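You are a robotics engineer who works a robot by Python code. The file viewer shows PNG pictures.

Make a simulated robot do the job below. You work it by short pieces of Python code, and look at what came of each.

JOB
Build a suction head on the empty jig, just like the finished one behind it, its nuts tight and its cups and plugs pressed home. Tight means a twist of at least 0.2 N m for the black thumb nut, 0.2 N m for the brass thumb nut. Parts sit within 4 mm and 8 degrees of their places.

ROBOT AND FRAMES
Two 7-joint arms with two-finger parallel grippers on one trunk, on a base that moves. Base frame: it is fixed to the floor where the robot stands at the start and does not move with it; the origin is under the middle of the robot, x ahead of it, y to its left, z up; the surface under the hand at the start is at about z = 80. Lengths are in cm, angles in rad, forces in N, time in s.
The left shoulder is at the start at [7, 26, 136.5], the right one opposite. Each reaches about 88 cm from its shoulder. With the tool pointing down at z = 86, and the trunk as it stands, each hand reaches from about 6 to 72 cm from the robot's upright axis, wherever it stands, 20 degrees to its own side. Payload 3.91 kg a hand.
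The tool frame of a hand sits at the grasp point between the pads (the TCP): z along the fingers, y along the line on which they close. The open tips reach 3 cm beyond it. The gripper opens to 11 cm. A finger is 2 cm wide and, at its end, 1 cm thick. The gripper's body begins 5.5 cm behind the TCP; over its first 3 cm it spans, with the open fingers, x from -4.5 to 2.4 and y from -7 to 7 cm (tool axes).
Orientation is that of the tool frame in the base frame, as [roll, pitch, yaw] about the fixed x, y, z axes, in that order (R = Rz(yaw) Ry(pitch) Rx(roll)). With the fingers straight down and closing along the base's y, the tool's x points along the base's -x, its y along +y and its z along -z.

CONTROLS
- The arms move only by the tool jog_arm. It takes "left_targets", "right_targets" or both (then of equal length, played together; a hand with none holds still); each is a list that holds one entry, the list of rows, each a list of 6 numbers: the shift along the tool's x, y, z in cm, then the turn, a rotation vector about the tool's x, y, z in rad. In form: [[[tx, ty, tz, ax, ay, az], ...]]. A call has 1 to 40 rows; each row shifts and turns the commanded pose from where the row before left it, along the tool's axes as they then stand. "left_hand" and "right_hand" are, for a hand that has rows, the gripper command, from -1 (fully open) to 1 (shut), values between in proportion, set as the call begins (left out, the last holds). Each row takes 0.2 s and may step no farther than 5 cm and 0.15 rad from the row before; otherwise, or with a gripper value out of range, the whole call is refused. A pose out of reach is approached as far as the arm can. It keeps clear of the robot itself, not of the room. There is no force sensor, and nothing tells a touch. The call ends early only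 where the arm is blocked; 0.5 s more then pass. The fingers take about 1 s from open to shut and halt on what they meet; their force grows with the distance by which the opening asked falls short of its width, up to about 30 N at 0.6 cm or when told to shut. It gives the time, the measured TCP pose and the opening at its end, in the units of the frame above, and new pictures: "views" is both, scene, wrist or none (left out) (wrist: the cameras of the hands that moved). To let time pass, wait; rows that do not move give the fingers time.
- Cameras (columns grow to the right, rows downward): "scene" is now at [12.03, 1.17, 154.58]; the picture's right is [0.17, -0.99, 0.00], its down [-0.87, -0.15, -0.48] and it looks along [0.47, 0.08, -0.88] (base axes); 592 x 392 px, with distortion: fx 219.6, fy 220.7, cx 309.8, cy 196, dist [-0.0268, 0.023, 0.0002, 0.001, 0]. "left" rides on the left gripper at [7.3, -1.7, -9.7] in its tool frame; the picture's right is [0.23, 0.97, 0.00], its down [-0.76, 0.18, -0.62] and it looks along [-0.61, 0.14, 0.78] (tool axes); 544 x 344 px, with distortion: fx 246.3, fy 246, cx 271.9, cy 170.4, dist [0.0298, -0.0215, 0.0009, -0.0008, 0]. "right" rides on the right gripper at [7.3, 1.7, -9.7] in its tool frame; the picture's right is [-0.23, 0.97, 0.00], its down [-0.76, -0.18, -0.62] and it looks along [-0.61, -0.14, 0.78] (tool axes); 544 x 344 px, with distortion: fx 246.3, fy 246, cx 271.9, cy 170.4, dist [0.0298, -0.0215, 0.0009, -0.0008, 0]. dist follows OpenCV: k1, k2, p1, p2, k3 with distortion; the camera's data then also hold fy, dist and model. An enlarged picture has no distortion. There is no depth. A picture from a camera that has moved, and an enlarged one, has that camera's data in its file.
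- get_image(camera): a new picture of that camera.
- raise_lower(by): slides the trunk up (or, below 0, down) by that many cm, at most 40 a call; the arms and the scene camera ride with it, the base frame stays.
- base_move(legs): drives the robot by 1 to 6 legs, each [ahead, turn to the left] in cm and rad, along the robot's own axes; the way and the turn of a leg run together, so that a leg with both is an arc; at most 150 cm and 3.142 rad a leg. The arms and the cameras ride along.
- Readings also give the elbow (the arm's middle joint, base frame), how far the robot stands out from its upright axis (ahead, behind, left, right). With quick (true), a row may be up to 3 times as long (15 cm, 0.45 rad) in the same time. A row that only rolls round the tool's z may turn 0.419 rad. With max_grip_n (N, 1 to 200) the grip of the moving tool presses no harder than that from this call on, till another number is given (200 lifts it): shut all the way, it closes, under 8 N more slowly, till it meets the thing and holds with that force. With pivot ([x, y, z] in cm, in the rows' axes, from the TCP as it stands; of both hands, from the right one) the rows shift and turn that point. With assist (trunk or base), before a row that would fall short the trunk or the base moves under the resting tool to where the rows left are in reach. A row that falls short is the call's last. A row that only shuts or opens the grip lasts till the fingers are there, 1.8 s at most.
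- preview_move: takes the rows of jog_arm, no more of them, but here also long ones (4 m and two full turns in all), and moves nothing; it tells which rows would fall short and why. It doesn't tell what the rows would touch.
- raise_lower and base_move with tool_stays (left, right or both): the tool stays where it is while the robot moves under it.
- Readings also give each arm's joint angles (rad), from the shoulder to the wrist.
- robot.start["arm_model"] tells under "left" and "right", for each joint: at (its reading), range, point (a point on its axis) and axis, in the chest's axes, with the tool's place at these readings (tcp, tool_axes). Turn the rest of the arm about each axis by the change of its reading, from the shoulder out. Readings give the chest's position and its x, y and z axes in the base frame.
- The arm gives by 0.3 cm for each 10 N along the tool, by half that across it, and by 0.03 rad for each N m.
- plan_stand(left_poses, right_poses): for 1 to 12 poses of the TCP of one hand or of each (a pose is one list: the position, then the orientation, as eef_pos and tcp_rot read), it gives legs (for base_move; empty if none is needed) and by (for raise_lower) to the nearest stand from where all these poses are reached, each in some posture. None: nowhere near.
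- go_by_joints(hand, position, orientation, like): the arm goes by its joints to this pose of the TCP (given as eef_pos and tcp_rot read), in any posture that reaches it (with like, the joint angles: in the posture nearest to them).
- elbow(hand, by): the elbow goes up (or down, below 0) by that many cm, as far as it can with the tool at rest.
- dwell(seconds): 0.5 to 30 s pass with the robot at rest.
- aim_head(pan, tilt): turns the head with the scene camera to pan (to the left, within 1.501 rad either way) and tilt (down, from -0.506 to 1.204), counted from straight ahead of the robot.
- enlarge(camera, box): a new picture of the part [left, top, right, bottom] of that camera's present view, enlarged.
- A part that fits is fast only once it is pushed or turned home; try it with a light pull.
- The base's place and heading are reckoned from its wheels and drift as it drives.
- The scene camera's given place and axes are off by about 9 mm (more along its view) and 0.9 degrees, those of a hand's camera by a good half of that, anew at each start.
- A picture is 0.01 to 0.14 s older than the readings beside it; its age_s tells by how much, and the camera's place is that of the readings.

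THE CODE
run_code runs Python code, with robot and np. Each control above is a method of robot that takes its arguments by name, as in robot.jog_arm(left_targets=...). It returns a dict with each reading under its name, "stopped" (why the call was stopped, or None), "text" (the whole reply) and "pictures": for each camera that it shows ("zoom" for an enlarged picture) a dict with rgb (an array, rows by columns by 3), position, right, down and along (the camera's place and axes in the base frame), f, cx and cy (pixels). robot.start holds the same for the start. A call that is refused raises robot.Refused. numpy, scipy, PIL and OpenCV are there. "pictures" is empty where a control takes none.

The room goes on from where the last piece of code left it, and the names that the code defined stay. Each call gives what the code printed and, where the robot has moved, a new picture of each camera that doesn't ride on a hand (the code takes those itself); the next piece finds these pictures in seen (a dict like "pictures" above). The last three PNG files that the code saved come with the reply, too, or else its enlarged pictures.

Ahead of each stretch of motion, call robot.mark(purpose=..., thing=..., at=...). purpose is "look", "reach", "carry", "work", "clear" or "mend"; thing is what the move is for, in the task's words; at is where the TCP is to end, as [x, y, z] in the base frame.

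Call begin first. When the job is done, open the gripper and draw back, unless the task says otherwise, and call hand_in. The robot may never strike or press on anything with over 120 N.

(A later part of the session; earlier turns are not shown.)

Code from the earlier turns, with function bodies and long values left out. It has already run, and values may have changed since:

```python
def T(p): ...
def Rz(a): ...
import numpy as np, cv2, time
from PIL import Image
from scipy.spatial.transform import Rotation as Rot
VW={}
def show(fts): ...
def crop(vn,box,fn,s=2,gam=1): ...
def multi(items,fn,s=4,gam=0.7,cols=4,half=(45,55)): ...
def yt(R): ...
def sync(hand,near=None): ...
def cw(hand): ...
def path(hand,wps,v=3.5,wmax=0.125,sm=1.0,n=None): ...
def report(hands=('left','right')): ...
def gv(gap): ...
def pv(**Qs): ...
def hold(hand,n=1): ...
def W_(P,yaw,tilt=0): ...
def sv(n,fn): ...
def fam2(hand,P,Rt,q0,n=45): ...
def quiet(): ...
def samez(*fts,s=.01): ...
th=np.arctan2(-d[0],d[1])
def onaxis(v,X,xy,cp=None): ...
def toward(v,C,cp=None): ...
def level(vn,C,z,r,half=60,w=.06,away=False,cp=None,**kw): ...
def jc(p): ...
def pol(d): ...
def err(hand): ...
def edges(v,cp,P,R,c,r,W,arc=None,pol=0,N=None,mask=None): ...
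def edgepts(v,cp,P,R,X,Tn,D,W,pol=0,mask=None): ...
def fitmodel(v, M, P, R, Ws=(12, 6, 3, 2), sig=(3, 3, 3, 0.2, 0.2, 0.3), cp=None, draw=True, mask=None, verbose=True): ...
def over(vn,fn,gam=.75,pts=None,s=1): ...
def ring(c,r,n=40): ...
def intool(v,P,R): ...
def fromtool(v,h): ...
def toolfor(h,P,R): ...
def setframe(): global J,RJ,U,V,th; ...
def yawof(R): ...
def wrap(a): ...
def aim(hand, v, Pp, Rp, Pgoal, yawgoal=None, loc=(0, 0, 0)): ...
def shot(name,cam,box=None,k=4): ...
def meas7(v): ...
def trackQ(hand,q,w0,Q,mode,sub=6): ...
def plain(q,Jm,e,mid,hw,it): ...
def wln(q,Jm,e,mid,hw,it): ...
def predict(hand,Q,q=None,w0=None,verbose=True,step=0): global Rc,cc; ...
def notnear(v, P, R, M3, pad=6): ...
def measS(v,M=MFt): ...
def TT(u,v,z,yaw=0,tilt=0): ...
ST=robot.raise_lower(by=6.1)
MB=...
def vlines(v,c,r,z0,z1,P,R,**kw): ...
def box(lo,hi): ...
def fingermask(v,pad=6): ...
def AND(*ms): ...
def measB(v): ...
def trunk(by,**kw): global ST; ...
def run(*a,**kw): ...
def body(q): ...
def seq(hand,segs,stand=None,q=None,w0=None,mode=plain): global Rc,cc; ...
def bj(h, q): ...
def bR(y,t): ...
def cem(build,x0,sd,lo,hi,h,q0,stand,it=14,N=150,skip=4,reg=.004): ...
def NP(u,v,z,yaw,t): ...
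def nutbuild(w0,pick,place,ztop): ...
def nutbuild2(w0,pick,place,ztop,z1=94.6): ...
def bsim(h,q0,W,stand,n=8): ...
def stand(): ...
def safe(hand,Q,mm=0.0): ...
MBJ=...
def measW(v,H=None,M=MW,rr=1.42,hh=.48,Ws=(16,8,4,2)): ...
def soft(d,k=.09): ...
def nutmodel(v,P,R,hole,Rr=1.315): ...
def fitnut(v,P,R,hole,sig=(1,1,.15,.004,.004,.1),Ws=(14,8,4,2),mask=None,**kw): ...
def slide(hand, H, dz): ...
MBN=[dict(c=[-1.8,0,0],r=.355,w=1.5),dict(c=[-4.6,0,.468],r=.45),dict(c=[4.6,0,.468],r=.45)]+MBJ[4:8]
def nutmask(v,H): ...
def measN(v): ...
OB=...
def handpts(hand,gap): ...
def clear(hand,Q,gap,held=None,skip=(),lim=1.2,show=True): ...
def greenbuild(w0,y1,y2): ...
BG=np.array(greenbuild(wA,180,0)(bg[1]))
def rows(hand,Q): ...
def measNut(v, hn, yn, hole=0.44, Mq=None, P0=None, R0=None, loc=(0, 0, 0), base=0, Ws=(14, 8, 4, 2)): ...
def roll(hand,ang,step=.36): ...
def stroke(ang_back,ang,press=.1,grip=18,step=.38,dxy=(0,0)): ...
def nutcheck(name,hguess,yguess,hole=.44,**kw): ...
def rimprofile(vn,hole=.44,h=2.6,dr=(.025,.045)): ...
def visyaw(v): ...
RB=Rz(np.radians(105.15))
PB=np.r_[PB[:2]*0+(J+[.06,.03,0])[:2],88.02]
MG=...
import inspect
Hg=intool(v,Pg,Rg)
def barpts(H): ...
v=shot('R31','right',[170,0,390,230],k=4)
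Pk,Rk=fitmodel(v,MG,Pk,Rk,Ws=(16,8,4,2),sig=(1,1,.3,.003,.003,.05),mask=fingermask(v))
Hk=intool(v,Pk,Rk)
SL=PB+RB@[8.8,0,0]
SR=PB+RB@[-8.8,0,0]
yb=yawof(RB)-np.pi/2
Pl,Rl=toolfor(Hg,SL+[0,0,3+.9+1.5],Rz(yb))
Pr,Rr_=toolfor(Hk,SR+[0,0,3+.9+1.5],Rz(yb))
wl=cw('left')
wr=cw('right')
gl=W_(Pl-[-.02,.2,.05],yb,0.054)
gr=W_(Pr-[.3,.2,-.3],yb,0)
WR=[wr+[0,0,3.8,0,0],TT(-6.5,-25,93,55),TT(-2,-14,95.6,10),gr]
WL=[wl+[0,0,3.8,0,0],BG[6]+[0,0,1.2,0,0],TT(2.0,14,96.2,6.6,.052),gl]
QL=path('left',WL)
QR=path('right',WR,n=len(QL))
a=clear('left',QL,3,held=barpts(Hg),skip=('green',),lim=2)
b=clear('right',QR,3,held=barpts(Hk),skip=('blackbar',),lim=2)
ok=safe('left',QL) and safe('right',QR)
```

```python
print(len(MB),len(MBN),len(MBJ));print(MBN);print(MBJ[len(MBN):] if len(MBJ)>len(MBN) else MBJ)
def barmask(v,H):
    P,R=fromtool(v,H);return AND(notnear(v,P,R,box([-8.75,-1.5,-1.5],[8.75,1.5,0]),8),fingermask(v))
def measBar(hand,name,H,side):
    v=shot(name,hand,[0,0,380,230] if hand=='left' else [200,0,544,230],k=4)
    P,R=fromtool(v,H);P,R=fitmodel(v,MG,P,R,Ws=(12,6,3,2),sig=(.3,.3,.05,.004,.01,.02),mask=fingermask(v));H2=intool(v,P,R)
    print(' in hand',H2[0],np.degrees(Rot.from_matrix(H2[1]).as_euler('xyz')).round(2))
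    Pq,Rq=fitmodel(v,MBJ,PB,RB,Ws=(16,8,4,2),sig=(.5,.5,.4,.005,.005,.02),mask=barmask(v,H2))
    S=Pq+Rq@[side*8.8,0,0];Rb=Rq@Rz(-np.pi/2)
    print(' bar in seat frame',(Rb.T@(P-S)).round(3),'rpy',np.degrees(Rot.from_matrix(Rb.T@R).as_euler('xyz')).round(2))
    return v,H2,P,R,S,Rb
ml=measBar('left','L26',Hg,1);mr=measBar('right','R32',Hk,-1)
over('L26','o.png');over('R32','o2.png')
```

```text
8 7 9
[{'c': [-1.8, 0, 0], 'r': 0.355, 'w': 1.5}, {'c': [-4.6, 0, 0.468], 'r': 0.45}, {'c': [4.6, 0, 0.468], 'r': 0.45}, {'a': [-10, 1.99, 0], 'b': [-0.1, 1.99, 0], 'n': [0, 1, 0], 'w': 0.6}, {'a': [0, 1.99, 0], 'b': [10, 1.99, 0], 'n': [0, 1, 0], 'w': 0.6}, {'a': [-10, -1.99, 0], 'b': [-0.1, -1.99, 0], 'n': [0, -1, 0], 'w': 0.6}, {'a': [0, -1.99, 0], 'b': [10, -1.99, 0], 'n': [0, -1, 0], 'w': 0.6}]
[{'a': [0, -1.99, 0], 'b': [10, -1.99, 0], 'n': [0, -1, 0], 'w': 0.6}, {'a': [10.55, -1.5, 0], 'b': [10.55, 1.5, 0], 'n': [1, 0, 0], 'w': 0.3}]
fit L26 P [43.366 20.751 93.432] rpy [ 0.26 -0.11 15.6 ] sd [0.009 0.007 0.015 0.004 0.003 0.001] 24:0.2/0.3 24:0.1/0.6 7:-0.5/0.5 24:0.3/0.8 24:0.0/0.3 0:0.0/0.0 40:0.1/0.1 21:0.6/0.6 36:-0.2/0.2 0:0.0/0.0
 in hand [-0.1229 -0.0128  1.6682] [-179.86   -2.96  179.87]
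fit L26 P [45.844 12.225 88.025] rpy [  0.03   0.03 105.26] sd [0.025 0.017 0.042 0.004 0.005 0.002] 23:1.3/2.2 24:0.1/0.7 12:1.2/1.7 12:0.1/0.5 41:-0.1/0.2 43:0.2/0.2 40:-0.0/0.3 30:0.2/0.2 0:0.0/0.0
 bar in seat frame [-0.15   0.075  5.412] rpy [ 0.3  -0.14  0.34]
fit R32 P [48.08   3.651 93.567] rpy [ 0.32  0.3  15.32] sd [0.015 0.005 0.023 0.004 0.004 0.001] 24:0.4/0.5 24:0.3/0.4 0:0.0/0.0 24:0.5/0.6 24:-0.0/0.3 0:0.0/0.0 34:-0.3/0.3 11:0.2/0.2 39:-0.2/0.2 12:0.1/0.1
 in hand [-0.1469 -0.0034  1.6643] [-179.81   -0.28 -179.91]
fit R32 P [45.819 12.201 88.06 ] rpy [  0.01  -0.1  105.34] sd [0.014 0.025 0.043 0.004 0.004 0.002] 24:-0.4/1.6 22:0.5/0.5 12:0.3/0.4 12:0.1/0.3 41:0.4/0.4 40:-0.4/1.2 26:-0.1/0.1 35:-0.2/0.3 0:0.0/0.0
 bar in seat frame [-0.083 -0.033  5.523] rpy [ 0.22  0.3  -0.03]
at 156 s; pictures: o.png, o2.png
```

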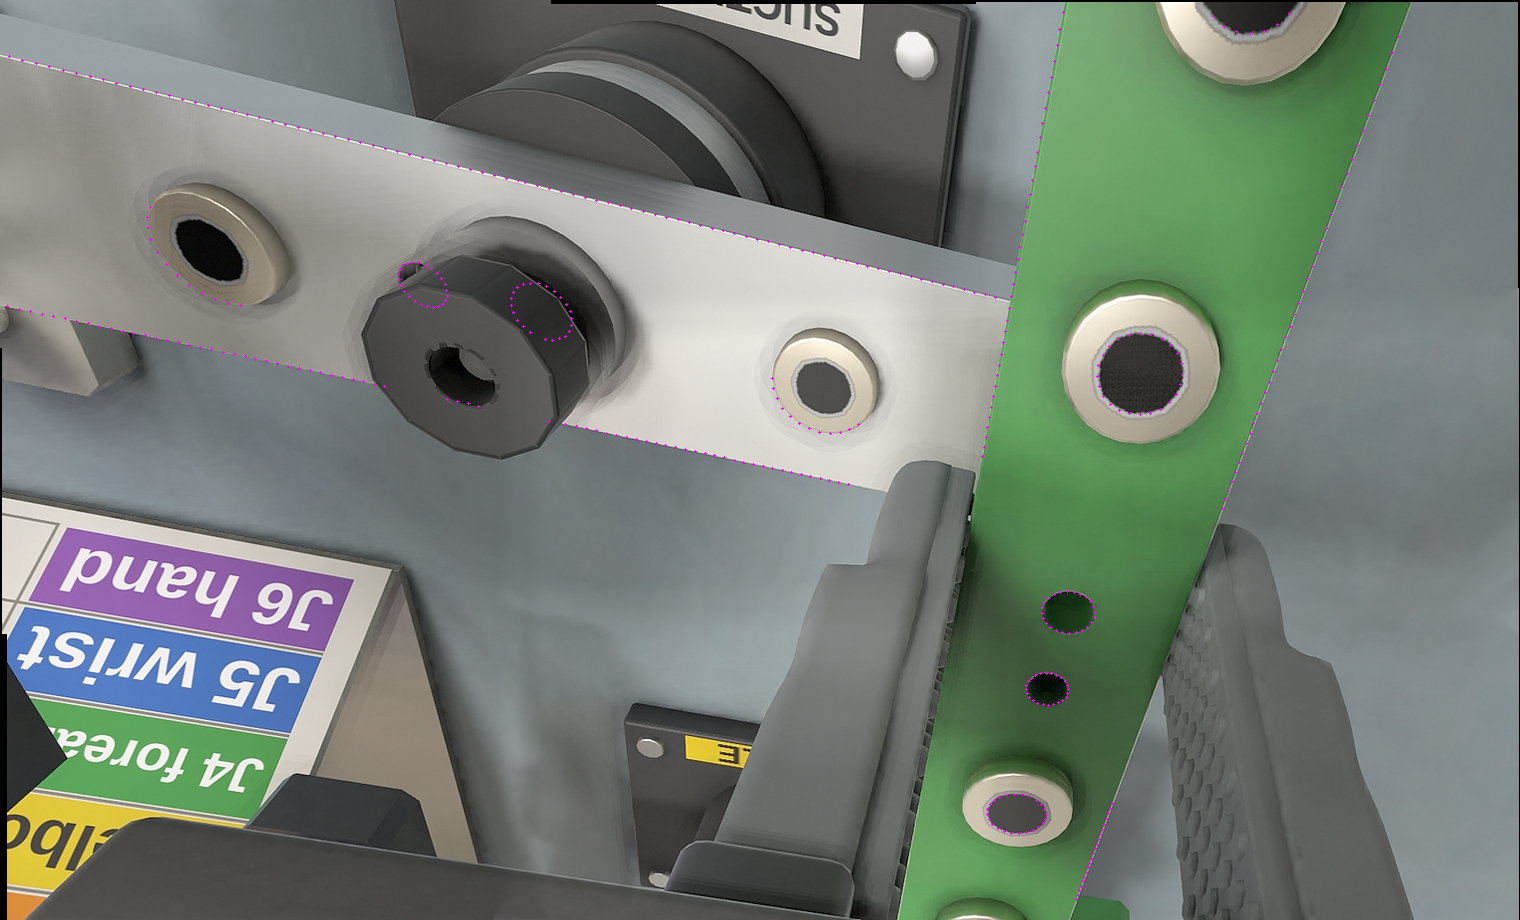

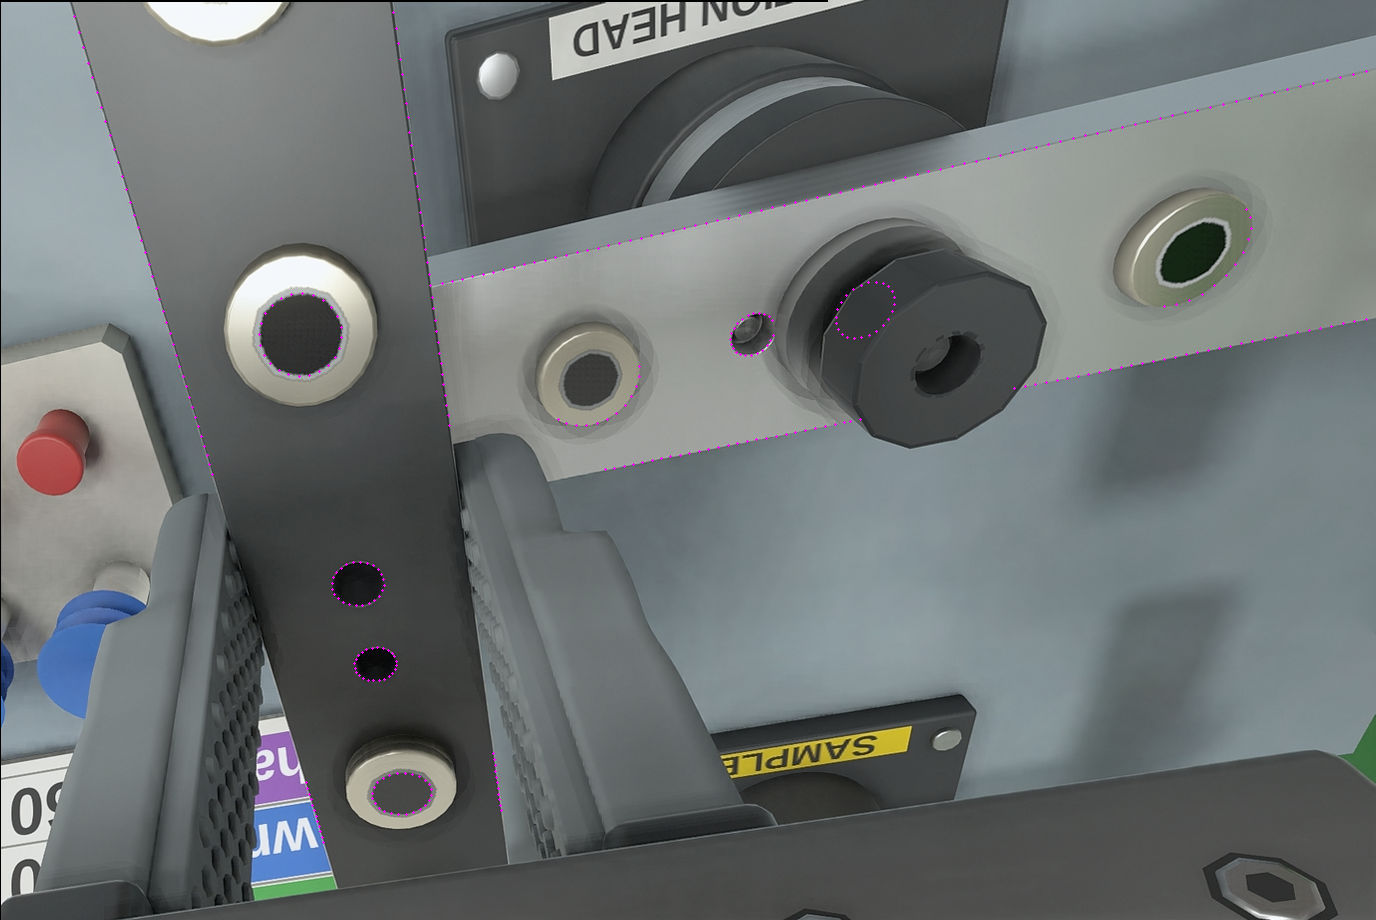

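```python
print(MBJ[:4])
MBX=MBN+[m for m in MBJ if 'c' in m and abs(abs(m['c'][0])-4.6)<.1]
def nutCmask(v): return notnear(v,PB,RB,np.vstack([ring([0,0,2.65],1.4),ring([0,0,1.4],1.4),ring([0,0,0],1.3)]),6)
def measBar(hand,name,H,side,new=True):
    v=shot(name,hand,[0,0,380,230] if hand=='left' else [200,0,544,230],k=4) if new else VW[name]
    P,R=fromtool(v,H);P,R=fitmodel(v,MG,P,R,Ws=(12,6,3,2),sig=(.3,.3,.05,.004,.01,.02),mask=fingermask(v),verbose=False);H2=intool(v,P,R)
    print(' in hand',H2[0],np.degrees(Rot.from_matrix(H2[1]).as_euler('xyz')).round(2))
    Pq,Rq=fitmodel(v,MBX,PB,RB,Ws=(16,8,4,2),sig=(.5,.5,.4,.005,.005,.02),mask=AND(barmask(v,H2),nutCmask(v)))
    S=Pq+Rq@[side*8.8,0,0];Rb=Rq@Rz(-np.pi/2)
    print(' bar in seat frame',(Rb.T@(P-S)).round(3),'rpy',np.degrees(Rot.from_matrix(Rb.T@R).as_euler('xyz')).round(2))
    return v,H2,P,R,S,Rb
ml=measBar('left','L26',Hg,1,False);mr=measBar('right','R32',Hk,-1,False)
```

```text
[{'c': [0, 0, 0], 'r': 0.462}, {'c': [-1.8, 0, 0], 'r': 0.355, 'w': 1.5}, {'c': [-4.6, 0, 0.46], 'r': 0.81, 'side': -70}, {'c': [4.6, 0, 0.46], 'r': 0.81, 'side': -70}]
 in hand [-0.1229 -0.0128  1.6682] [-179.86   -2.96  179.87]
fit L26 P [45.837 12.237 88.028] rpy [  0.02   0.08 105.22] sd [0.019 0.012 0.032 0.004 0.004 0.002] 2:-0.3/0.3 24:0.1/0.5 24:-0.1/0.4 41:0.1/0.1 43:0.3/0.3 32:-0.1/0.2 28:0.1/0.1 12:0.9/1.5 12:-0.1/0.3
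 bar in seat frame [-0.15   0.057  5.417] rpy [ 0.35 -0.13  0.37]
 in hand [-0.1469 -0.0034  1.6643] [-179.81   -0.28 -179.91]
fit R32 P [45.81  12.193 88.084] rpy [  0.01  -0.14 105.36] sd [0.013 0.021 0.038 0.004 0.004 0.002] 22:0.5/0.5 24:-0.2/0.3 24:-0.0/0.5 41:0.6/0.6 40:-0.1/1.0 26:-0.0/0.1 29:-0.2/0.2 12:0.3/0.4 12:0.6/0.6
 bar in seat frame [-0.075 -0.024  5.505] rpy [ 0.18  0.29 -0.05]
at 156 s; pictures: none, as the robot has not moved
```

```python
def bargoal(hand,m,h,sf=True):
    v,H2,P,R,S,Rb=m;w0=cw(hand);w=aim(hand,v,P,R,S+Rb@[0,0,h-1.5],yawof(Rb),loc=(0,0,-1.5))
    if sf: w[:3]=w0[:3]+soft(w[:3]-w0[:3],.04)
    return w
Hg=ml[1];Hk=mr[1]
gl=bargoal('left',ml,4.78);gr=bargoal('right',mr,4.78)
run(left=np.array([(cw('left')+gl)/2,gl]),right=np.array([(cw('right')+gr)/2,gr]))
ml=measBar('left','L27',Hg,1);mr=measBar('right','R33',Hk,-1)
over('L27','o.png')
```

```text
offset of part [ 0.159 -0.026 -0.637] yaw -0.37 deg
offset of part [ 0.074  0.042 -0.725] yaw 0.05 deg
left P [43.22 20.65 94.46] T [-0.13  8.73 94.46] err [-0.14  0.12  0.08] [0.    0.001 0.004] gap 2.96 q [0.195, 0.009, -0.585, 1.747, 0.29, -1.874, 0.309] elbowT [-27.  24. 106.]
right P [47.95  3.67 94.63] T [-0.08 -8.89 94.63] err [ 0.34  0.08 -0.04] [0.003 0.004 0.006] gap 2.94 q [1.183, 0.197, -1.77, 1.564, -1.288, -0.377, 2.908] elbowT [ -3. -31. 128.]
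t 157.0 chest [3.28, 0.52, 142.73] stopped: None
 in hand [-0.1242 -0.0125  1.6704] [-179.9    -2.93  179.88]
fit L27 P [45.829 12.285 88.074] rpy [  0.03   0.1  105.22] sd [0.019 0.012 0.032 0.003 0.004 0.002] 0:0.0/0.0 24:0.0/0.6 24:-0.1/0.4 38:0.1/0.1 43:0.2/0.2 29:-0.2/0.3 26:0.0/0.0 12:1.1/1.1 12:-0.0/0.3
 bar in seat frame [-0.095  0.036  4.772] rpy [ 0.25 -0.17 -0.17]
 in hand [-0.1439 -0.0032  1.6591] [-179.81   -0.33 -179.91]
fit R33 P [45.702 12.262 88.137] rpy [  0.02  -0.15 105.41] sd [0.012 0.02  0.036 0.004 0.004 0.002] 22:0.5/0.5 24:-0.1/0.3 24:-0.1/0.6 41:0.8/0.8 36:-0.6/0.9 25:-0.0/0.1 26:-0.2/0.2 12:0.3/0.4 12:0.5/0.5
 bar in seat frame [ 0.066 -0.051  4.853] rpy [ 0.19  0.42 -0.01]
at 157 s; pictures: scene, o.png
```

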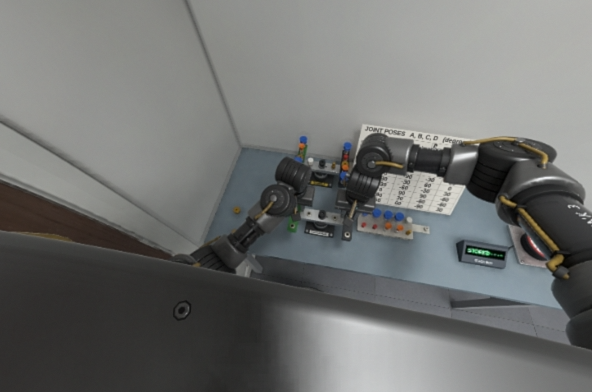

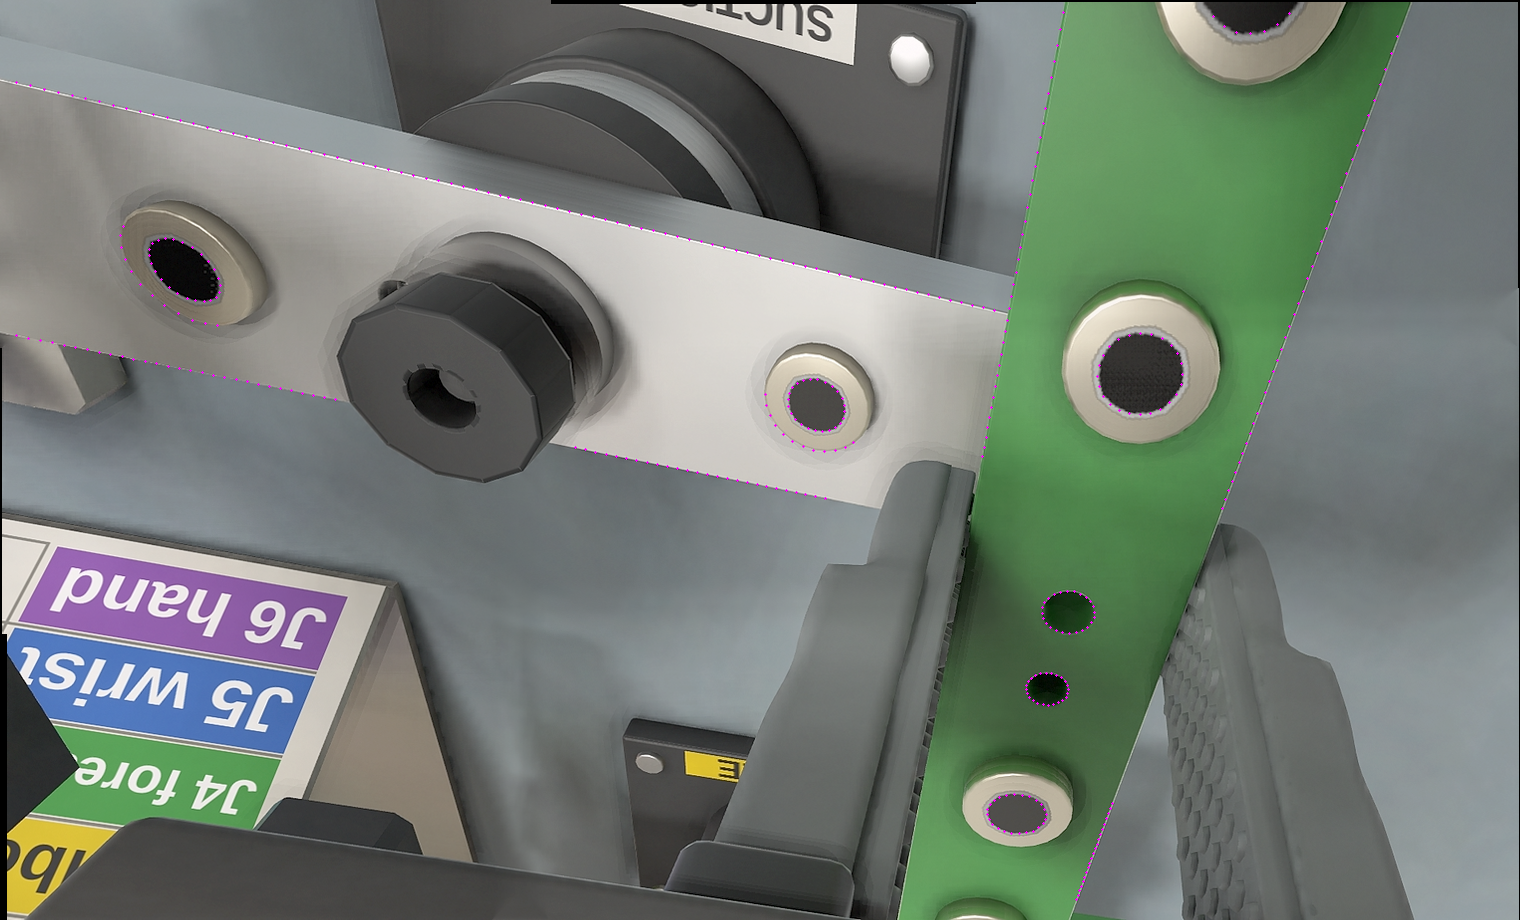

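```python
Hg=ml[1];Hk=mr[1]
gl=bargoal('left',ml,4.68,False);gr=bargoal('right',mr,4.75,False)
wl=cw('left');wr=cw('right');gl[:2]=wl[:2]+(gl-wl)[:2]*.9;gr[:2]=wr[:2]+(gr-wr)[:2]*.6;gl[3]=wl[3]+(gl[3]-wl[3])*.4
dn=lambda w,d: w+[0,0,-d,0,0]
robot.mark(purpose='carry',thing='green bar and black bar',at=list(gl[:3]-[0,0,3.2]))
run(left=np.array([gl,dn(gl,.1),dn(gl,.4),dn(gl,.7)]),right=np.array([gr,dn(gr,.1),dn(gr,.4),dn(gr,.7)]))
ml=measBar('left','L28',Hg,1);mr=measBar('right','R34',Hk,-1)
over('R34','o.png')
```

```text
offset of part [ 0.099 -0.018 -0.092] yaw 0.17 deg
offset of part [-0.066  0.029 -0.103] yaw 0.01 deg
left P [43.32 20.69 93.74] T [-0.02  8.75 93.74] err [-0.13  0.18  0.15] [0.    0.001 0.003] gap 2.96 q [0.194, 0.003, -0.579, 1.721, 0.288, -1.85, 0.302] elbowT [-27.  24. 106.]
right P [47.87  3.71 93.82] T [-0.14 -8.83 93.82] err [ 0.3   0.1  -0.05] [0.003 0.002 0.004] gap 2.94 q [1.169, 0.194, -1.777, 1.543, -1.271, -0.386, 2.889] elbowT [ -3. -31. 127.]
t 158.2 chest [3.26, 0.52, 142.72] stopped: None
 in hand [-0.1244 -0.0129  1.6706] [-179.93   -2.93  179.89]
fit L28 P [45.758 12.219 88.083] rpy [  0.03   0.09 104.95] sd [0.019 0.012 0.03  0.003 0.004 0.002] 5:-0.8/0.8 24:-0.0/0.4 24:-0.1/0.5 35:0.2/0.2 43:0.2/0.2 26:-0.4/0.4 25:-0.0/0.0 12:1.2/1.2 12:0.1/0.6
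 bar in seat frame [-0.003 -0.018  4.01 ] rpy [ 0.22 -0.13  0.14]
 in hand [-0.1435 -0.003   1.6579] [-179.82   -0.34 -179.91]
fit R34 P [45.693 12.242 88.144] rpy [  0.01  -0.17 105.08] sd [0.013 0.021 0.035 0.004 0.004 0.002] 23:0.5/0.5 24:-0.1/0.4 24:0.1/0.7 41:0.7/0.7 33:0.5/0.9 24:-0.1/0.1 22:-0.3/0.3 11:0.5/0.5 12:0.6/0.6
 bar in seat frame [0.003 0.004 4.014] rpy [0.18 0.36 0.24]
at 158 s; pictures: scene, o.png
```

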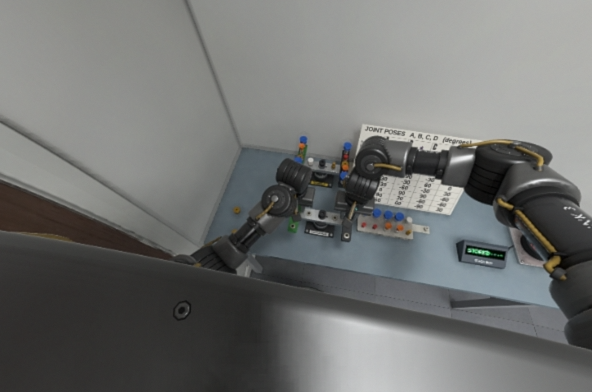

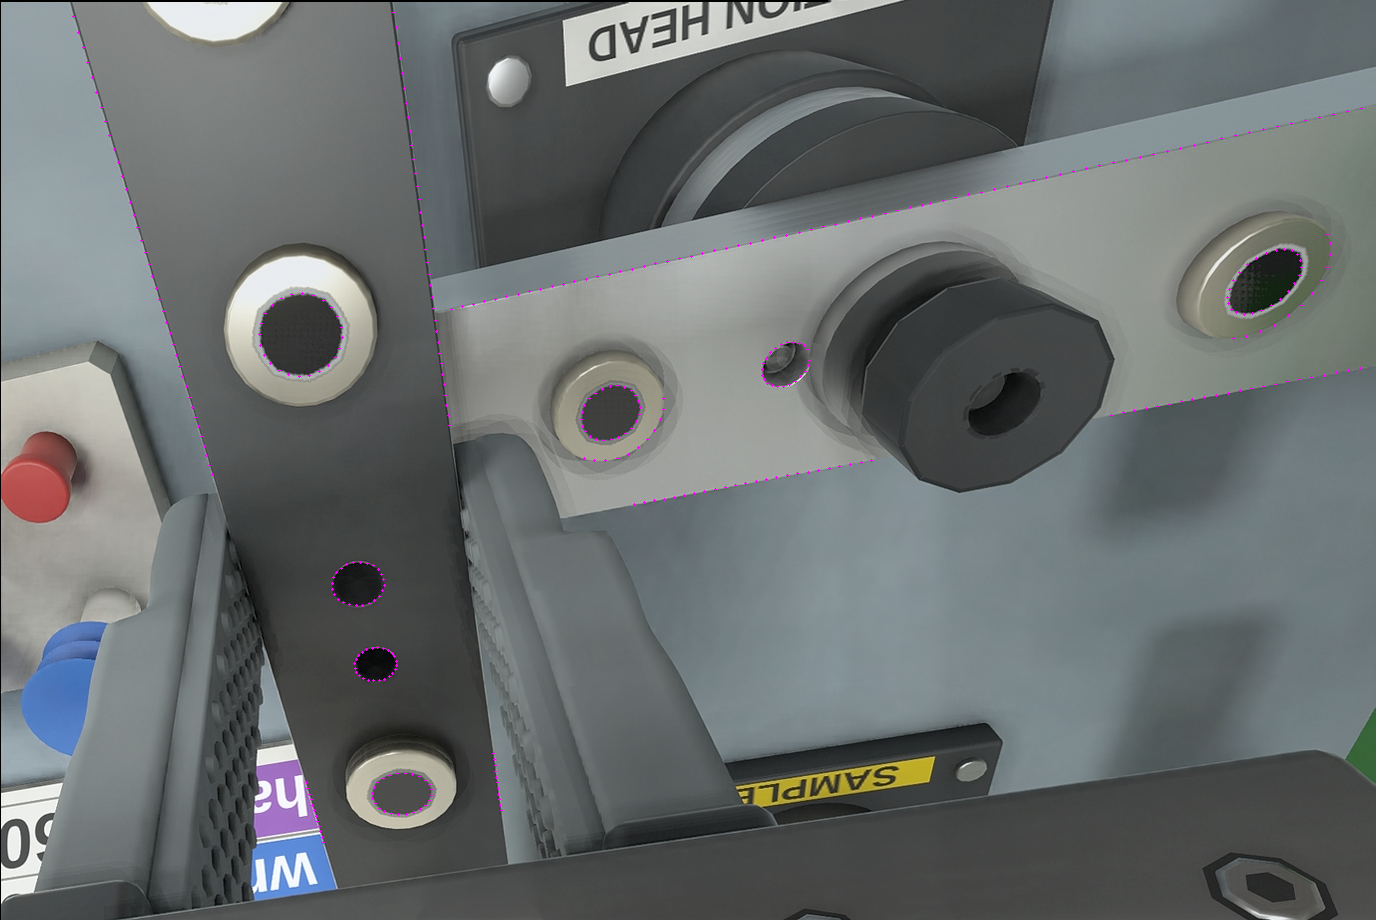

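```python
Hg=ml[1];Hk=mr[1]
def both_down(dl,dr,n):
    wl=cw('left');wr=cw('right');s=np.linspace(0,1,n+1)[1:]
    return run(left=np.array([dn(wl,dl*x) for x in s]),right=np.array([dn(wr,dr*x) for x in s]))
both_down(1.8,1.8,4)
ml=measBar('left','L29',Hg,1);mr=measBar('right','R35',Hk,-1)
hl=(ml[5].T@(ml[2]-ml[4]))[2];hr=(mr[5].T@(mr[2]-mr[4]))[2]
if hl<2.4 and hr<2.4:
    both_down(hl-1.5+.12,hr-1.5+.12,3)
    ml=measBar('left','L30',ml[1],1);mr=measBar('right','R36',mr[1],-1)
    over('L30','o.png');over('R36','o2.png')
```

```text
left P [43.49 20.71 91.95] T [ 0.15  8.72 91.95] err [0.04 0.2  0.16] [-0.001  0.005  0.001] gap 2.96 q [0.18, -0.007, -0.565, 1.67, 0.288, -1.792, 0.288] elbowT [-27.  24. 106.]
right P [47.79  3.72 91.9 ] T [-0.22 -8.8  91.9 ] err [ 0.22  0.11 -0.17] [0.003 0.004 0.004] gap 2.94 q [1.138, 0.187, -1.789, 1.494, -1.234, -0.4, 2.843] elbowT [ -3. -31. 126.]
t 159.4 chest [3.26, 0.5, 142.73] stopped: None
 in hand [-0.1239 -0.0136  1.6692] [-179.96   -2.94  179.9 ]
fit L29 P [45.852 12.295 88.085] rpy [  0.06   0.13 104.43] sd [0.02  0.011 0.028 0.003 0.004 0.002] 0:0.0/0.0 18:0.0/0.5 24:-0.2/0.4 27:0.2/0.2 42:0.2/0.2 14:-0.0/0.2 26:0.0/0.0 5:1.7/1.7 10:0.5/0.8
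 bar in seat frame [-0.025 -0.043  2.197] rpy [0.25 0.03 0.57]
 in hand [-0.1402 -0.0027  1.656 ] [-179.82   -0.33 -179.92]
fit R35 P [45.803 12.281 88.064] rpy [  0.04  -0.2  104.73] sd [0.015 0.023 0.037 0.004 0.004 0.002] 23:0.4/0.4 22:-0.0/0.5 12:0.3/0.4 42:0.7/0.7 25:0.9/1.0 24:-0.1/0.1 11:-0.2/0.2 8:1.1/1.1 3:1.5/1.5
 bar in seat frame [-0.034 -0.011  2.22 ] rpy [0.13 0.39 0.62]
left P [43.5  20.69 91.46] T [ 0.15  8.7  91.46] err [0.05 0.18 0.49] [ 0.001 -0.001  0.003] gap 2.96 q [0.176, -0.01, -0.56, 1.653, 0.288, -1.772, 0.283] elbowT [-27.  24. 106.]
right P [47.92  3.67 91.48] T [-0.11 -8.88 91.48] err [0.35 0.06 0.25] [-0.002 -0.     0.006] gap 2.94 q [1.129, 0.182, -1.792, 1.468, -1.223, -0.4, 2.82] elbowT [ -3. -30. 126.]
t 160.2 chest [2.99, 0.43, 142.74] stopped: None
 in hand [-0.1236 -0.012   1.672 ] [-179.98   -2.94  179.89]
fit L30 P [45.901 12.259 88.067] rpy [ -0.03   0.03 104.53] sd [0.02  0.012 0.028 0.003 0.004 0.002] 0:0.0/0.0 12:0.3/0.6 24:-0.1/0.5 25:0.2/0.2 43:0.1/0.1 12:-0.0/0.1 25:-0.2/0.2 3:1.6/1.6 10:0.5/1.1
 bar in seat frame [-0.028 -0.036  1.693] rpy [ 0.05 -0.18  0.61]
 in hand [-0.1395 -0.0029  1.6552] [-179.83   -0.33 -179.91]
fit R36 P [45.858 12.181 88.14 ] rpy [  0.03  -0.18 104.67] sd [0.018 0.024 0.041 0.004 0.004 0.003] 23:0.4/0.4 22:-0.2/0.5 4:2.3/2.3 43:0.4/0.5 22:0.5/1.0 25:-0.2/0.3 9:-0.0/0.1 9:1.1/1.1 1:1.4/1.4
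 bar in seat frame [-0.017 -0.034  1.699] rpy [-0.09  0.27  0.8 ]
at 160 s; pictures: scene, o.png, o2.png
```

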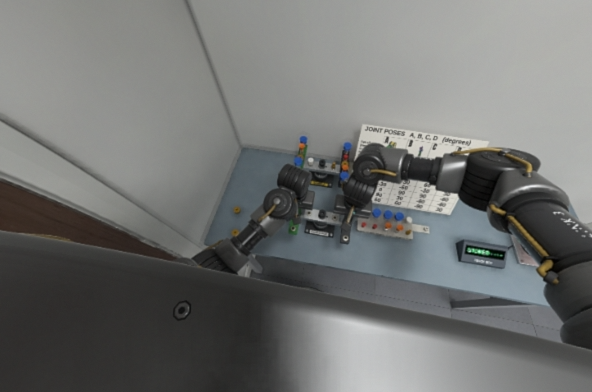

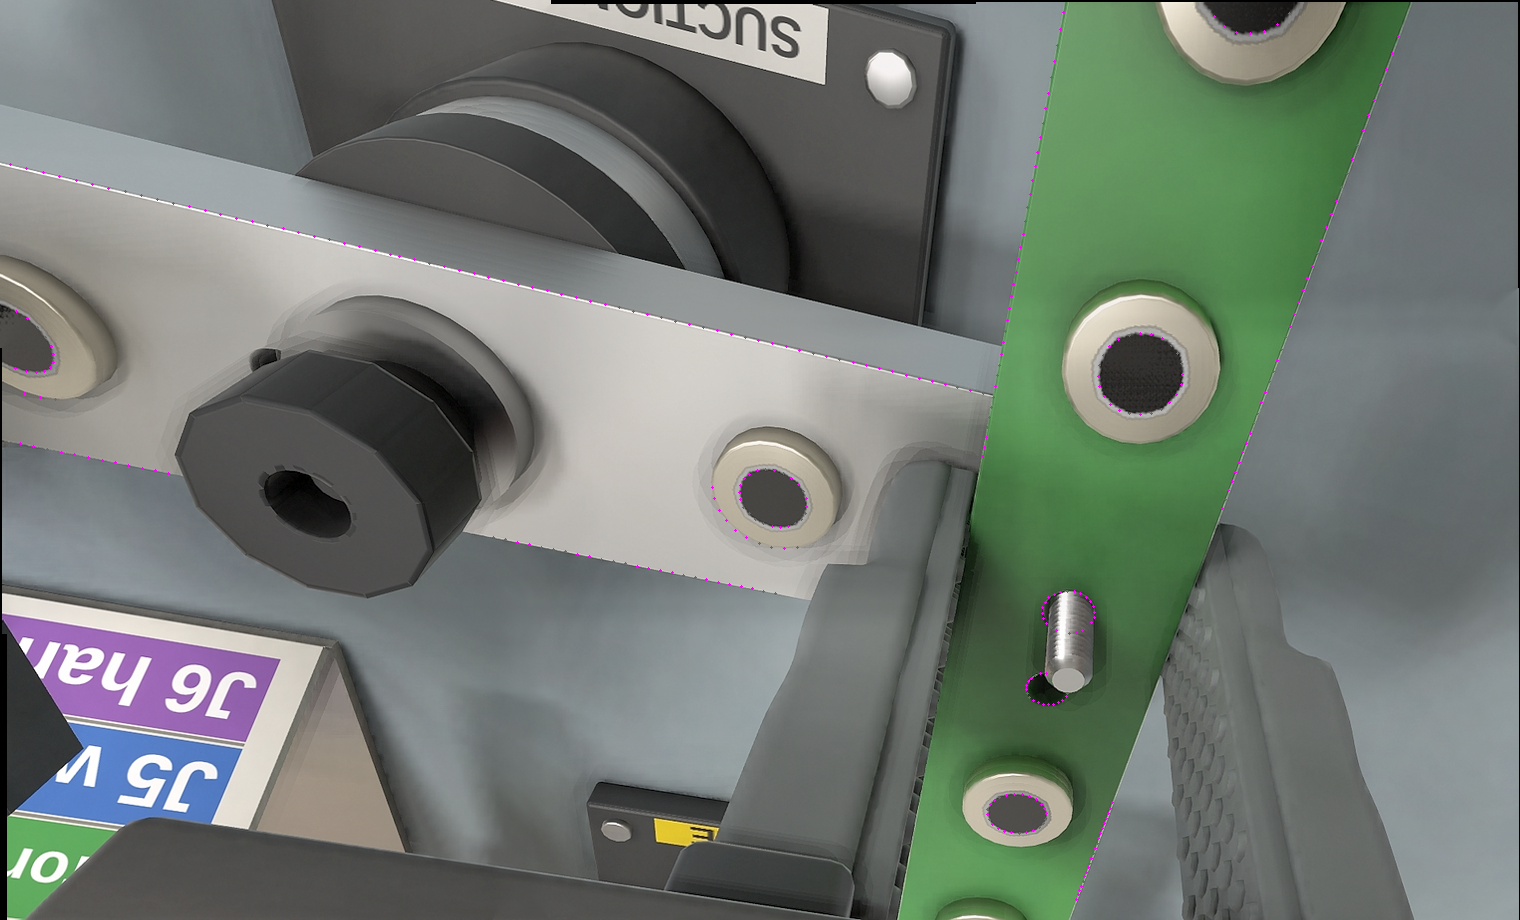

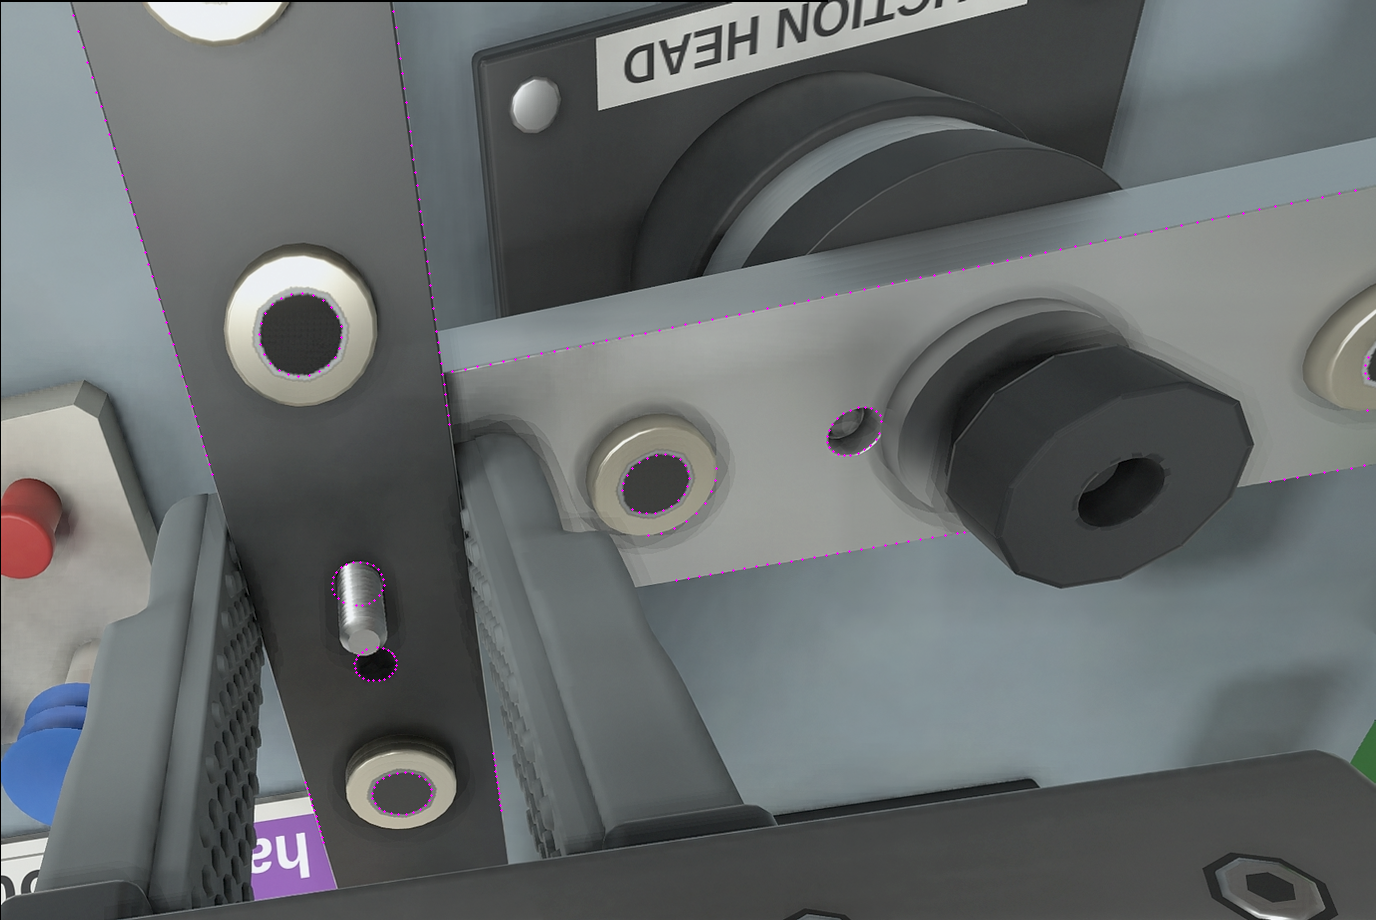

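```python
am=robot.start['arm_model']
for h in ('left','right'):
    print(h,[np.round(j['range'],2).tolist() for j in (am[h]['joints'] if 'joints' in am[h] else am[h])] if not isinstance(am[h],dict) or 'joints' in am[h] else am[h].keys())
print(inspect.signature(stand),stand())
print([k for k in ST.keys()])
ql=np.array(ST['left_joint_pos'] if 'left_joint_pos' in ST else ST[[k for k in ST if k.startswith('left') and 'joint' in k][0]]);print(ql)
wl=cw('left')
W=[wl]+[TT(0,8.8,93.4,y,0) for y in (0,30,60,90,120,150,120,60,0,-30,-60,-90,-120,-150,-180)]
M,q=bsim('left',ql,np.array([W]),stand());print(M.shape,q.shape);print(M[0,7::8].round(2))
```

```text
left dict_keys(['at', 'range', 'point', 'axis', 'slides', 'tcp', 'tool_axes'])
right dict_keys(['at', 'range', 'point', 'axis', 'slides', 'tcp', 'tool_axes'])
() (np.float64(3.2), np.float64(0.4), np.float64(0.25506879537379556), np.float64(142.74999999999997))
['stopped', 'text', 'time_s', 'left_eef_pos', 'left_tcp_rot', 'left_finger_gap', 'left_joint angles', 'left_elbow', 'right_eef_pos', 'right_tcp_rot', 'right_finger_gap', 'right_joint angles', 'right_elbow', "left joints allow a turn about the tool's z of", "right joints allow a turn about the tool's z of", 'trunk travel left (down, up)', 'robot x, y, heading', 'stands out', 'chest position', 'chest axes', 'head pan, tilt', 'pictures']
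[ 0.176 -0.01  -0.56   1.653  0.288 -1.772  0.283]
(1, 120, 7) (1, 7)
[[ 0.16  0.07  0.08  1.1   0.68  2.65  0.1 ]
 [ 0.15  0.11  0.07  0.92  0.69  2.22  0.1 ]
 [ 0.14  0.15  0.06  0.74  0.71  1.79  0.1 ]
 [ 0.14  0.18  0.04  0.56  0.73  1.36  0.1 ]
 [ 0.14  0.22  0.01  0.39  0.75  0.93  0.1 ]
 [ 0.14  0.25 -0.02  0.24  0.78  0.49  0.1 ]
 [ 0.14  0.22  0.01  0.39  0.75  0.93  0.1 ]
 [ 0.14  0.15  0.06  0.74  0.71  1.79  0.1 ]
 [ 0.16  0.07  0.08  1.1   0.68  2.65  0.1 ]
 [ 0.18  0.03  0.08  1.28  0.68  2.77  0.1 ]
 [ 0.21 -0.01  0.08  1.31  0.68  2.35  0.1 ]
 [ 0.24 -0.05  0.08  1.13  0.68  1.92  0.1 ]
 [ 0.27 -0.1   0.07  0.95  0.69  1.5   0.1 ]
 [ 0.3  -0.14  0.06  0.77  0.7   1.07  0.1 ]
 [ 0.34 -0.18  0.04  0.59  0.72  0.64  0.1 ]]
at 160 s; pictures: none, as the robot has not moved
```

```python
OB.pop('green');OB.pop('blackbar')
OB['green']=('b',-8.75,8.75,7.3,10.3,90.1);OB['blackbar']=('b',-8.75,8.75,-10.3,-7.3,90.1)
print(NP(0,0,90,0,.27),TT(0,0,90,0,.27),np.round(am['left']['range'],2))
w0=wl+[0,0,3.0,0,0];M,q=bsim('left',ql,np.array([[wl,w0]]),stand());q1=q[0]
import time;t0=time.time()
x0=np.array([26,.25,3,-4,20,15,.15,-3,8,10]);sd=np.array([25,.08,20,4,3,20,.08,4,4,20])
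lo=[-60,0,-60,-14,14,-60,0,-12,0,-60];hi=[120,.3,90,6,26,120,.35,6,16,120]
for nm,pk in (('n2',(-9.3,30.5)),('n1',(-.3,32.9))):
  for dh in (0,-.12):
    s=list(stand());s[2]+=dh;print(nm,dh,end=' ')
    b=cem(nutbuild2(w0,pk,(0,-8.8),95.6,z1=94.4),x0,sd,lo,hi,'left',q1,tuple(s),it=10,N=100)
print(time.time()-t0)
```

```text
[45.0969 12.1078 90.      0.2687  0.27  ] [45.6627 12.2636 90.      0.2687  0.27  ] [[-1.15  2.97]
 [-0.4   2.57]
 [-2.57  2.57]
 [ 0.03  2.51]
 [-1.47  1.47]
 [-2.01  2.01]
 [-3.    3.  ]]
n2 0 score -0.044 x [ 13.15   0.2    8.62  -1.7   17.91  -1.28   0.17  -3.71  13.19 -13.98] 
   margins wall,body,j6,j5,j4,j7 [-0.03 -0.04  0.15  1.    0.37  2.1 ] q [ 0.38 -0.2  -1.02  1.39  0.38 -1.69  0.81]
n2 -0.12 score 0.006 x [ 28.71   0.11  24.25   1.68  22.26 -14.03   0.08   0.56   8.72 -49.81] 
   margins wall,body,j6,j5,j4,j7 [0.01 0.01 0.08 0.84 0.39 1.94] q [ 0.38 -0.14 -0.94  1.43  0.54 -1.79  0.97]
n1 0 score 0.018 x [ 22.71   0.3    2.28  -0.85  19.71  -9.59   0.13  -0.09  13.54 -19.27] 
   margins wall,body,j6,j5,j4,j7 [0.03 0.02 0.13 0.94 0.44 2.16] q [ 0.4  -0.14 -1.14  1.44  0.44 -1.63  0.76]
n1 -0.12 score 0.044 x [ 29.91   0.19  13.21   2.31  20.5  -23.44   0.1    2.55  10.57 -32.16] 
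   margins wall,body,j6,j5,j4,j7 [0.05 0.05 0.1  0.83 0.46 2.04] q [ 0.38 -0.1  -1.01  1.48  0.5  -1.76  0.87]
13.036849021911621
at 160 s; pictures: none, as the robot has not moved
```

```python
st=stand()
print('A: n1->right');bA=cem(nutbuild2(w0,(-.3,32.9),(0,-8.8),95.6,z1=94.4),[24,.27,3,-1,19,-10,.13,0,13,-19],sd*.7,lo,hi,'left',q1,st,it=16,N=150)
WA=nutbuild2(w0,(-.3,32.9),(0,-8.8),95.6,z1=94.4)(bA[1])
w0b=WA[-1]+[0,0,1.6,0,0];M,q=bsim('left',bA[3],np.array([[WA[-1],w0b]]),st);q2=q[0]
print('   then n2->left');lo2=[-60,0,-60,-14,8,-60,0,-12,10,-60];hi2=[120,.3,90,6,26,120,.35,6,22,120]
bA2=cem(nutbuild2(w0b,(-9.3,30.5),(0,8.8),95.6,z1=94.4),[20,.1,3,-3,15,0,.15,-3,16,0],sd,lo2,hi2,'left',q2,st,it=16,N=150)
print('B: n2->left');bB=cem(nutbuild2(w0,(-9.3,30.5),(0,8.8),95.6,z1=94.4),[20,.1,3,-3,18,0,.1,-3,16,0],sd,lo2,hi2,'left',q1,st,it=16,N=150)
WB=nutbuild2(w0,(-9.3,30.5),(0,8.8),95.6,z1=94.4)(bB[1])
w0c=WB[-1]+[0,0,1.6,0,0];M,q=bsim('left',bB[3],np.array([[WB[-1],w0c]]),st);q3=q[0]
print('   then n1->right');bB2=cem(nutbuild2(w0c,(-.3,32.9),(0,-8.8),95.6,z1=94.4),[24,.27,3,-1,19,-10,.13,0,13,-19],sd,lo,hi,'left',q3,st,it=16,N=150)
```

```text
A: n1->right
score 0.024 x [ 22.98   0.3    0.93   0.61  18.62  -7.48   0.13  -2.71  15.71 -24.56] 
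   margins wall,body,j6,j5,j4,j7 [0.03 0.03 0.13 0.99 0.35 2.08] q [ 0.39 -0.13 -1.1   1.46  0.3  -1.63  0.84]
   then n2->left
score 0.047 x [ 18.14   0.05  -1.11   3.94  18.55 -18.36   0.09  -1.33  18.3  -18.63] 
   margins wall,body,j6,j5,j4,j7 [0.05 0.05 0.05 1.12 0.46 2.55] q [ 0.17 -0.02 -0.5   1.73  0.14 -1.85  0.36]
B: n2->left
score 0.044 x [ 11.54   0.04 -12.38   3.93  20.09 -28.67   0.1   -0.98  18.92 -31.71] 
   margins wall,body,j6,j5,j4,j7 [0.05 0.05 0.05 1.04 0.47 2.45] q [ 0.17 -0.02 -0.51  1.73  0.19 -1.86  0.13]
   then n1->right
score 0.025 x [ 21.99   0.3    0.66   0.79  17.78  -6.88   0.15  -2.39  15.88 -23.26] 
   margins wall,body,j6,j5,j4,j7 [0.03 0.03 0.13 1.04 0.36 2.06] q [ 0.39 -0.13 -1.09  1.46  0.26 -1.63  0.86]
at 160 s; pictures: none, as the robot has not moved
```

```python
print(np.array([np.r_[T(w[:3]),np.degrees(w[3]-th),w[4]] for w in WA]).round(2))
wl=cw('left');wr=cw('right')
QL=path('left',[wl+[0,0,4.4,0,0],WA[1]+[0,0,.6,0,0],WA[2]]);QR=path('right',[wr+[0,0,4.6,0,0],TT(-1,-18,98,50),TT(-3,-27,98,120)])
print(len(QL),len(QR));n=max(len(QL),len(QR))
QL=path('left',[wl+[0,0,4.4,0,0],WA[1]+[0,0,.6,0,0],WA[2]],n=n);QR=path('right',[wr+[0,0,4.6,0,0],TT(-1,-18,98,50),TT(-3,-27,98,120)],n=n)
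print(np.c_[np.array([T(q[:3]) for q in QL]),np.degrees(QL[:,3]-th),np.array([T(q[:3]) for q in QR]),np.degrees(QR[:,3]-th)].round(1))
clear('left',QL,3.9,lim=2);clear('right',QR,3.9,lim=2)
print(safe('left',QL),safe('right',QR));pv(left=QL,right=QR)
```

```text
[[  0.05   8.54  93.97  -0.56   0.05]
 [  0.61  18.62  94.4   -7.48   0.13]
 [ -0.9   32.65  87.    22.98   0.3 ]
 [ -0.9   32.65  84.    22.98   0.3 ]
 [ -0.9   32.65  86.    22.98   0.3 ]
 [ -2.71  15.71  94.6  -24.56   0.3 ]
 [ -0.65  -8.81  95.6    0.93   0.3 ]
 [ -0.65  -8.81  93.9    0.93   0.3 ]]
11 20
[[  0.1   8.5  91.   -0.6  -0.5  -8.9  91.8  -0.2]
 [  0.1   8.5  91.6  -0.6  -0.5  -8.9  94.6   0.1]
 [  0.1   8.6  93.1  -0.6  -0.5  -9.8  96.    4.8]
 [  0.1   8.9  94.6  -0.8  -0.6 -11.1  96.4  12. ]
 [  0.1  10.1  95.2  -1.6  -0.7 -12.4  96.7  19.2]
 [  0.2  12.   95.2  -2.9  -0.7 -13.7  97.   26.4]
 [  0.3  13.8  95.2  -4.2  -0.8 -15.   97.3  33.6]
 [  0.4  15.7  95.1  -5.5  -0.9 -16.3  97.6  40.8]
 [  0.5  17.6  95.   -6.4  -1.  -17.6  97.9  48. ]
 [  0.5  19.3  94.5  -5.4  -1.1 -18.7  98.   55.2]
 [  0.4  21.   93.6  -2.3  -1.4 -19.6  98.   62.4]
 [  0.2  22.6  92.7   1.2  -1.6 -20.5  98.   69.6]
 [  0.   24.3  91.8   4.8  -1.8 -21.4  98.   76.8]
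 [ -0.2  25.9  90.9   8.3  -2.  -22.4  98.   84. ]
 [ -0.3  27.5  89.9  11.8  -2.2 -23.3  98.   91.2]
 [ -0.5  29.1  89.   15.4  -2.4 -24.2  98.   98.4]
 [ -0.7  30.8  88.1  18.9  -2.6 -25.1  98.  105.6]
 [ -0.8  32.1  87.3  21.7  -2.8 -26.1  98.  112.8]
 [ -0.9  32.6  87.   22.9  -3.  -26.9  98.  118.9]
 [ -0.9  32.6  87.   23.   -3.  -27.   98.  120. ]]
  near: [('beam', 0.0, 'row 0', 'hand'), ('studL', 1.24, 'row 5', 'hand'), ('pinL', 1.44, 'row 0', 'hand'), ('portL', 0.16, 'row 0', 'hand'), ('n1', 1.99, 'row 19', 'hand'), ('green', 0.18, 'row 0', 'hand')]
  near: [('beam', 0.4, 'row 0', 'hand'), ('studR', 1.62, 'row 1', 'hand'), ('pinR', 1.83, 'row 0', 'hand'), ('portR', 0.56, 'row 0', 'hand'), ('blackbar', 0.38, 'row 1', 'hand')]
  model: wall,body,j6,j5,j4,j7 [0.02 0.07 0.07 0.98 0.49 2.62] end q [-0.08  0.05  0.01  1.76  0.4  -1.39  0.  ] elbow [-37.  28. 105.]
preview {'left': 20} every row is in reach
  model: wall,body,j6,j5,j4,j7 [1.   0.56 1.55 0.07 0.42 0.  ] end q [ 1.38  0.66 -2.01  1.95 -1.1  -0.34  0.71] elbow [ -7. -48. 135.]
preview {'right': 20} every row is in reach
True True
preview {'left': 20, 'right': 20} every row is in reach
at 160 s; pictures: scene
```

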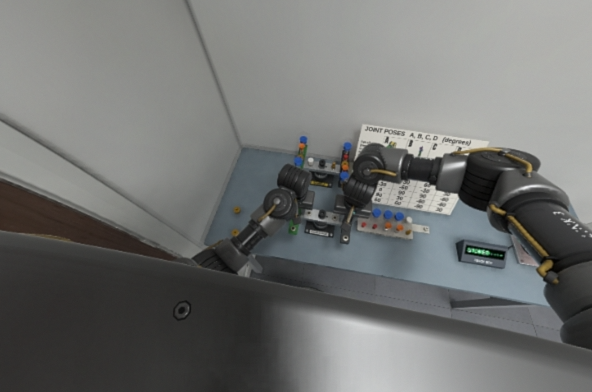

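```python
robot.mark(purpose='clear',thing='green bar and black bar',at=list(wl[:3]+[0,0,.35]))
ul=wl+[0,0,.35,0,0];ur=wr+[0,0,.35,0,0]
run(left=np.array([ul,ul,ul]),right=np.array([ur,ur,ur]),lg=gv(3.9),rg=gv(3.9))
Hg=ml[1];Hk=mr[1]
ml=measBar('left','L31',Hg,1);mr=measBar('right','R37',Hk,-1)
```

```text
left P [43.5  20.68 91.5 ] T [ 0.15  8.69 91.5 ] err [0.05 0.17 0.18] [-0.001  0.001  0.003] gap 3.97 q [0.178, -0.01, -0.56, 1.655, 0.286, -1.777, 0.283] elbowT [-28.  23. 106.]
right P [47.94  3.71 91.51] T [-0.08 -8.85 91.51] err [ 0.37  0.1  -0.07] [-0.003 -0.001 -0.003] gap 3.96 q [1.141, 0.178, -1.812, 1.478, -1.213, -0.389, 2.845] elbowT [ -3. -31. 126.]
t 161.1 chest [3.17, 0.37, 142.73] stopped: None
 in hand [-0.0397 -0.0185  1.7004] [-179.95   -3.26  179.92]
fit L31 P [45.845 12.214 88.144] rpy [  0.06   0.1  104.44] sd [0.024 0.018 0.033 0.003 0.004 0.002] 2:-0.9/0.9 12:0.2/0.3 14:-0.5/0.7 24:0.2/0.2 43:0.2/0.2 12:-0.0/0.1 23:-0.0/0.1 3:1.5/1.5 6:1.6/1.9
 bar in seat frame [-0.012 -0.029  1.666] rpy [0.12 0.16 0.62]
 in hand [-0.1001 -0.0283  1.6622] [-179.84   -0.36  179.8 ]
fit R37 P [45.854 12.305 88.102] rpy [  0.02  -0.1  104.56] sd [0.02  0.028 0.047 0.005 0.005 0.003] 23:0.3/0.5 10:-0.1/0.6 3:3.0/3.0 43:0.2/0.3 22:0.2/0.7 22:-0.3/0.3 9:0.0/0.0 5:1.1/1.1 1:1.8/1.8
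 bar in seat frame [-0.028 -0.042  1.728] rpy [-0.04  0.35  0.69]
at 161 s; pictures: scene, 807_zoom.png, 808_zoom.png, 809_zoom.png
```

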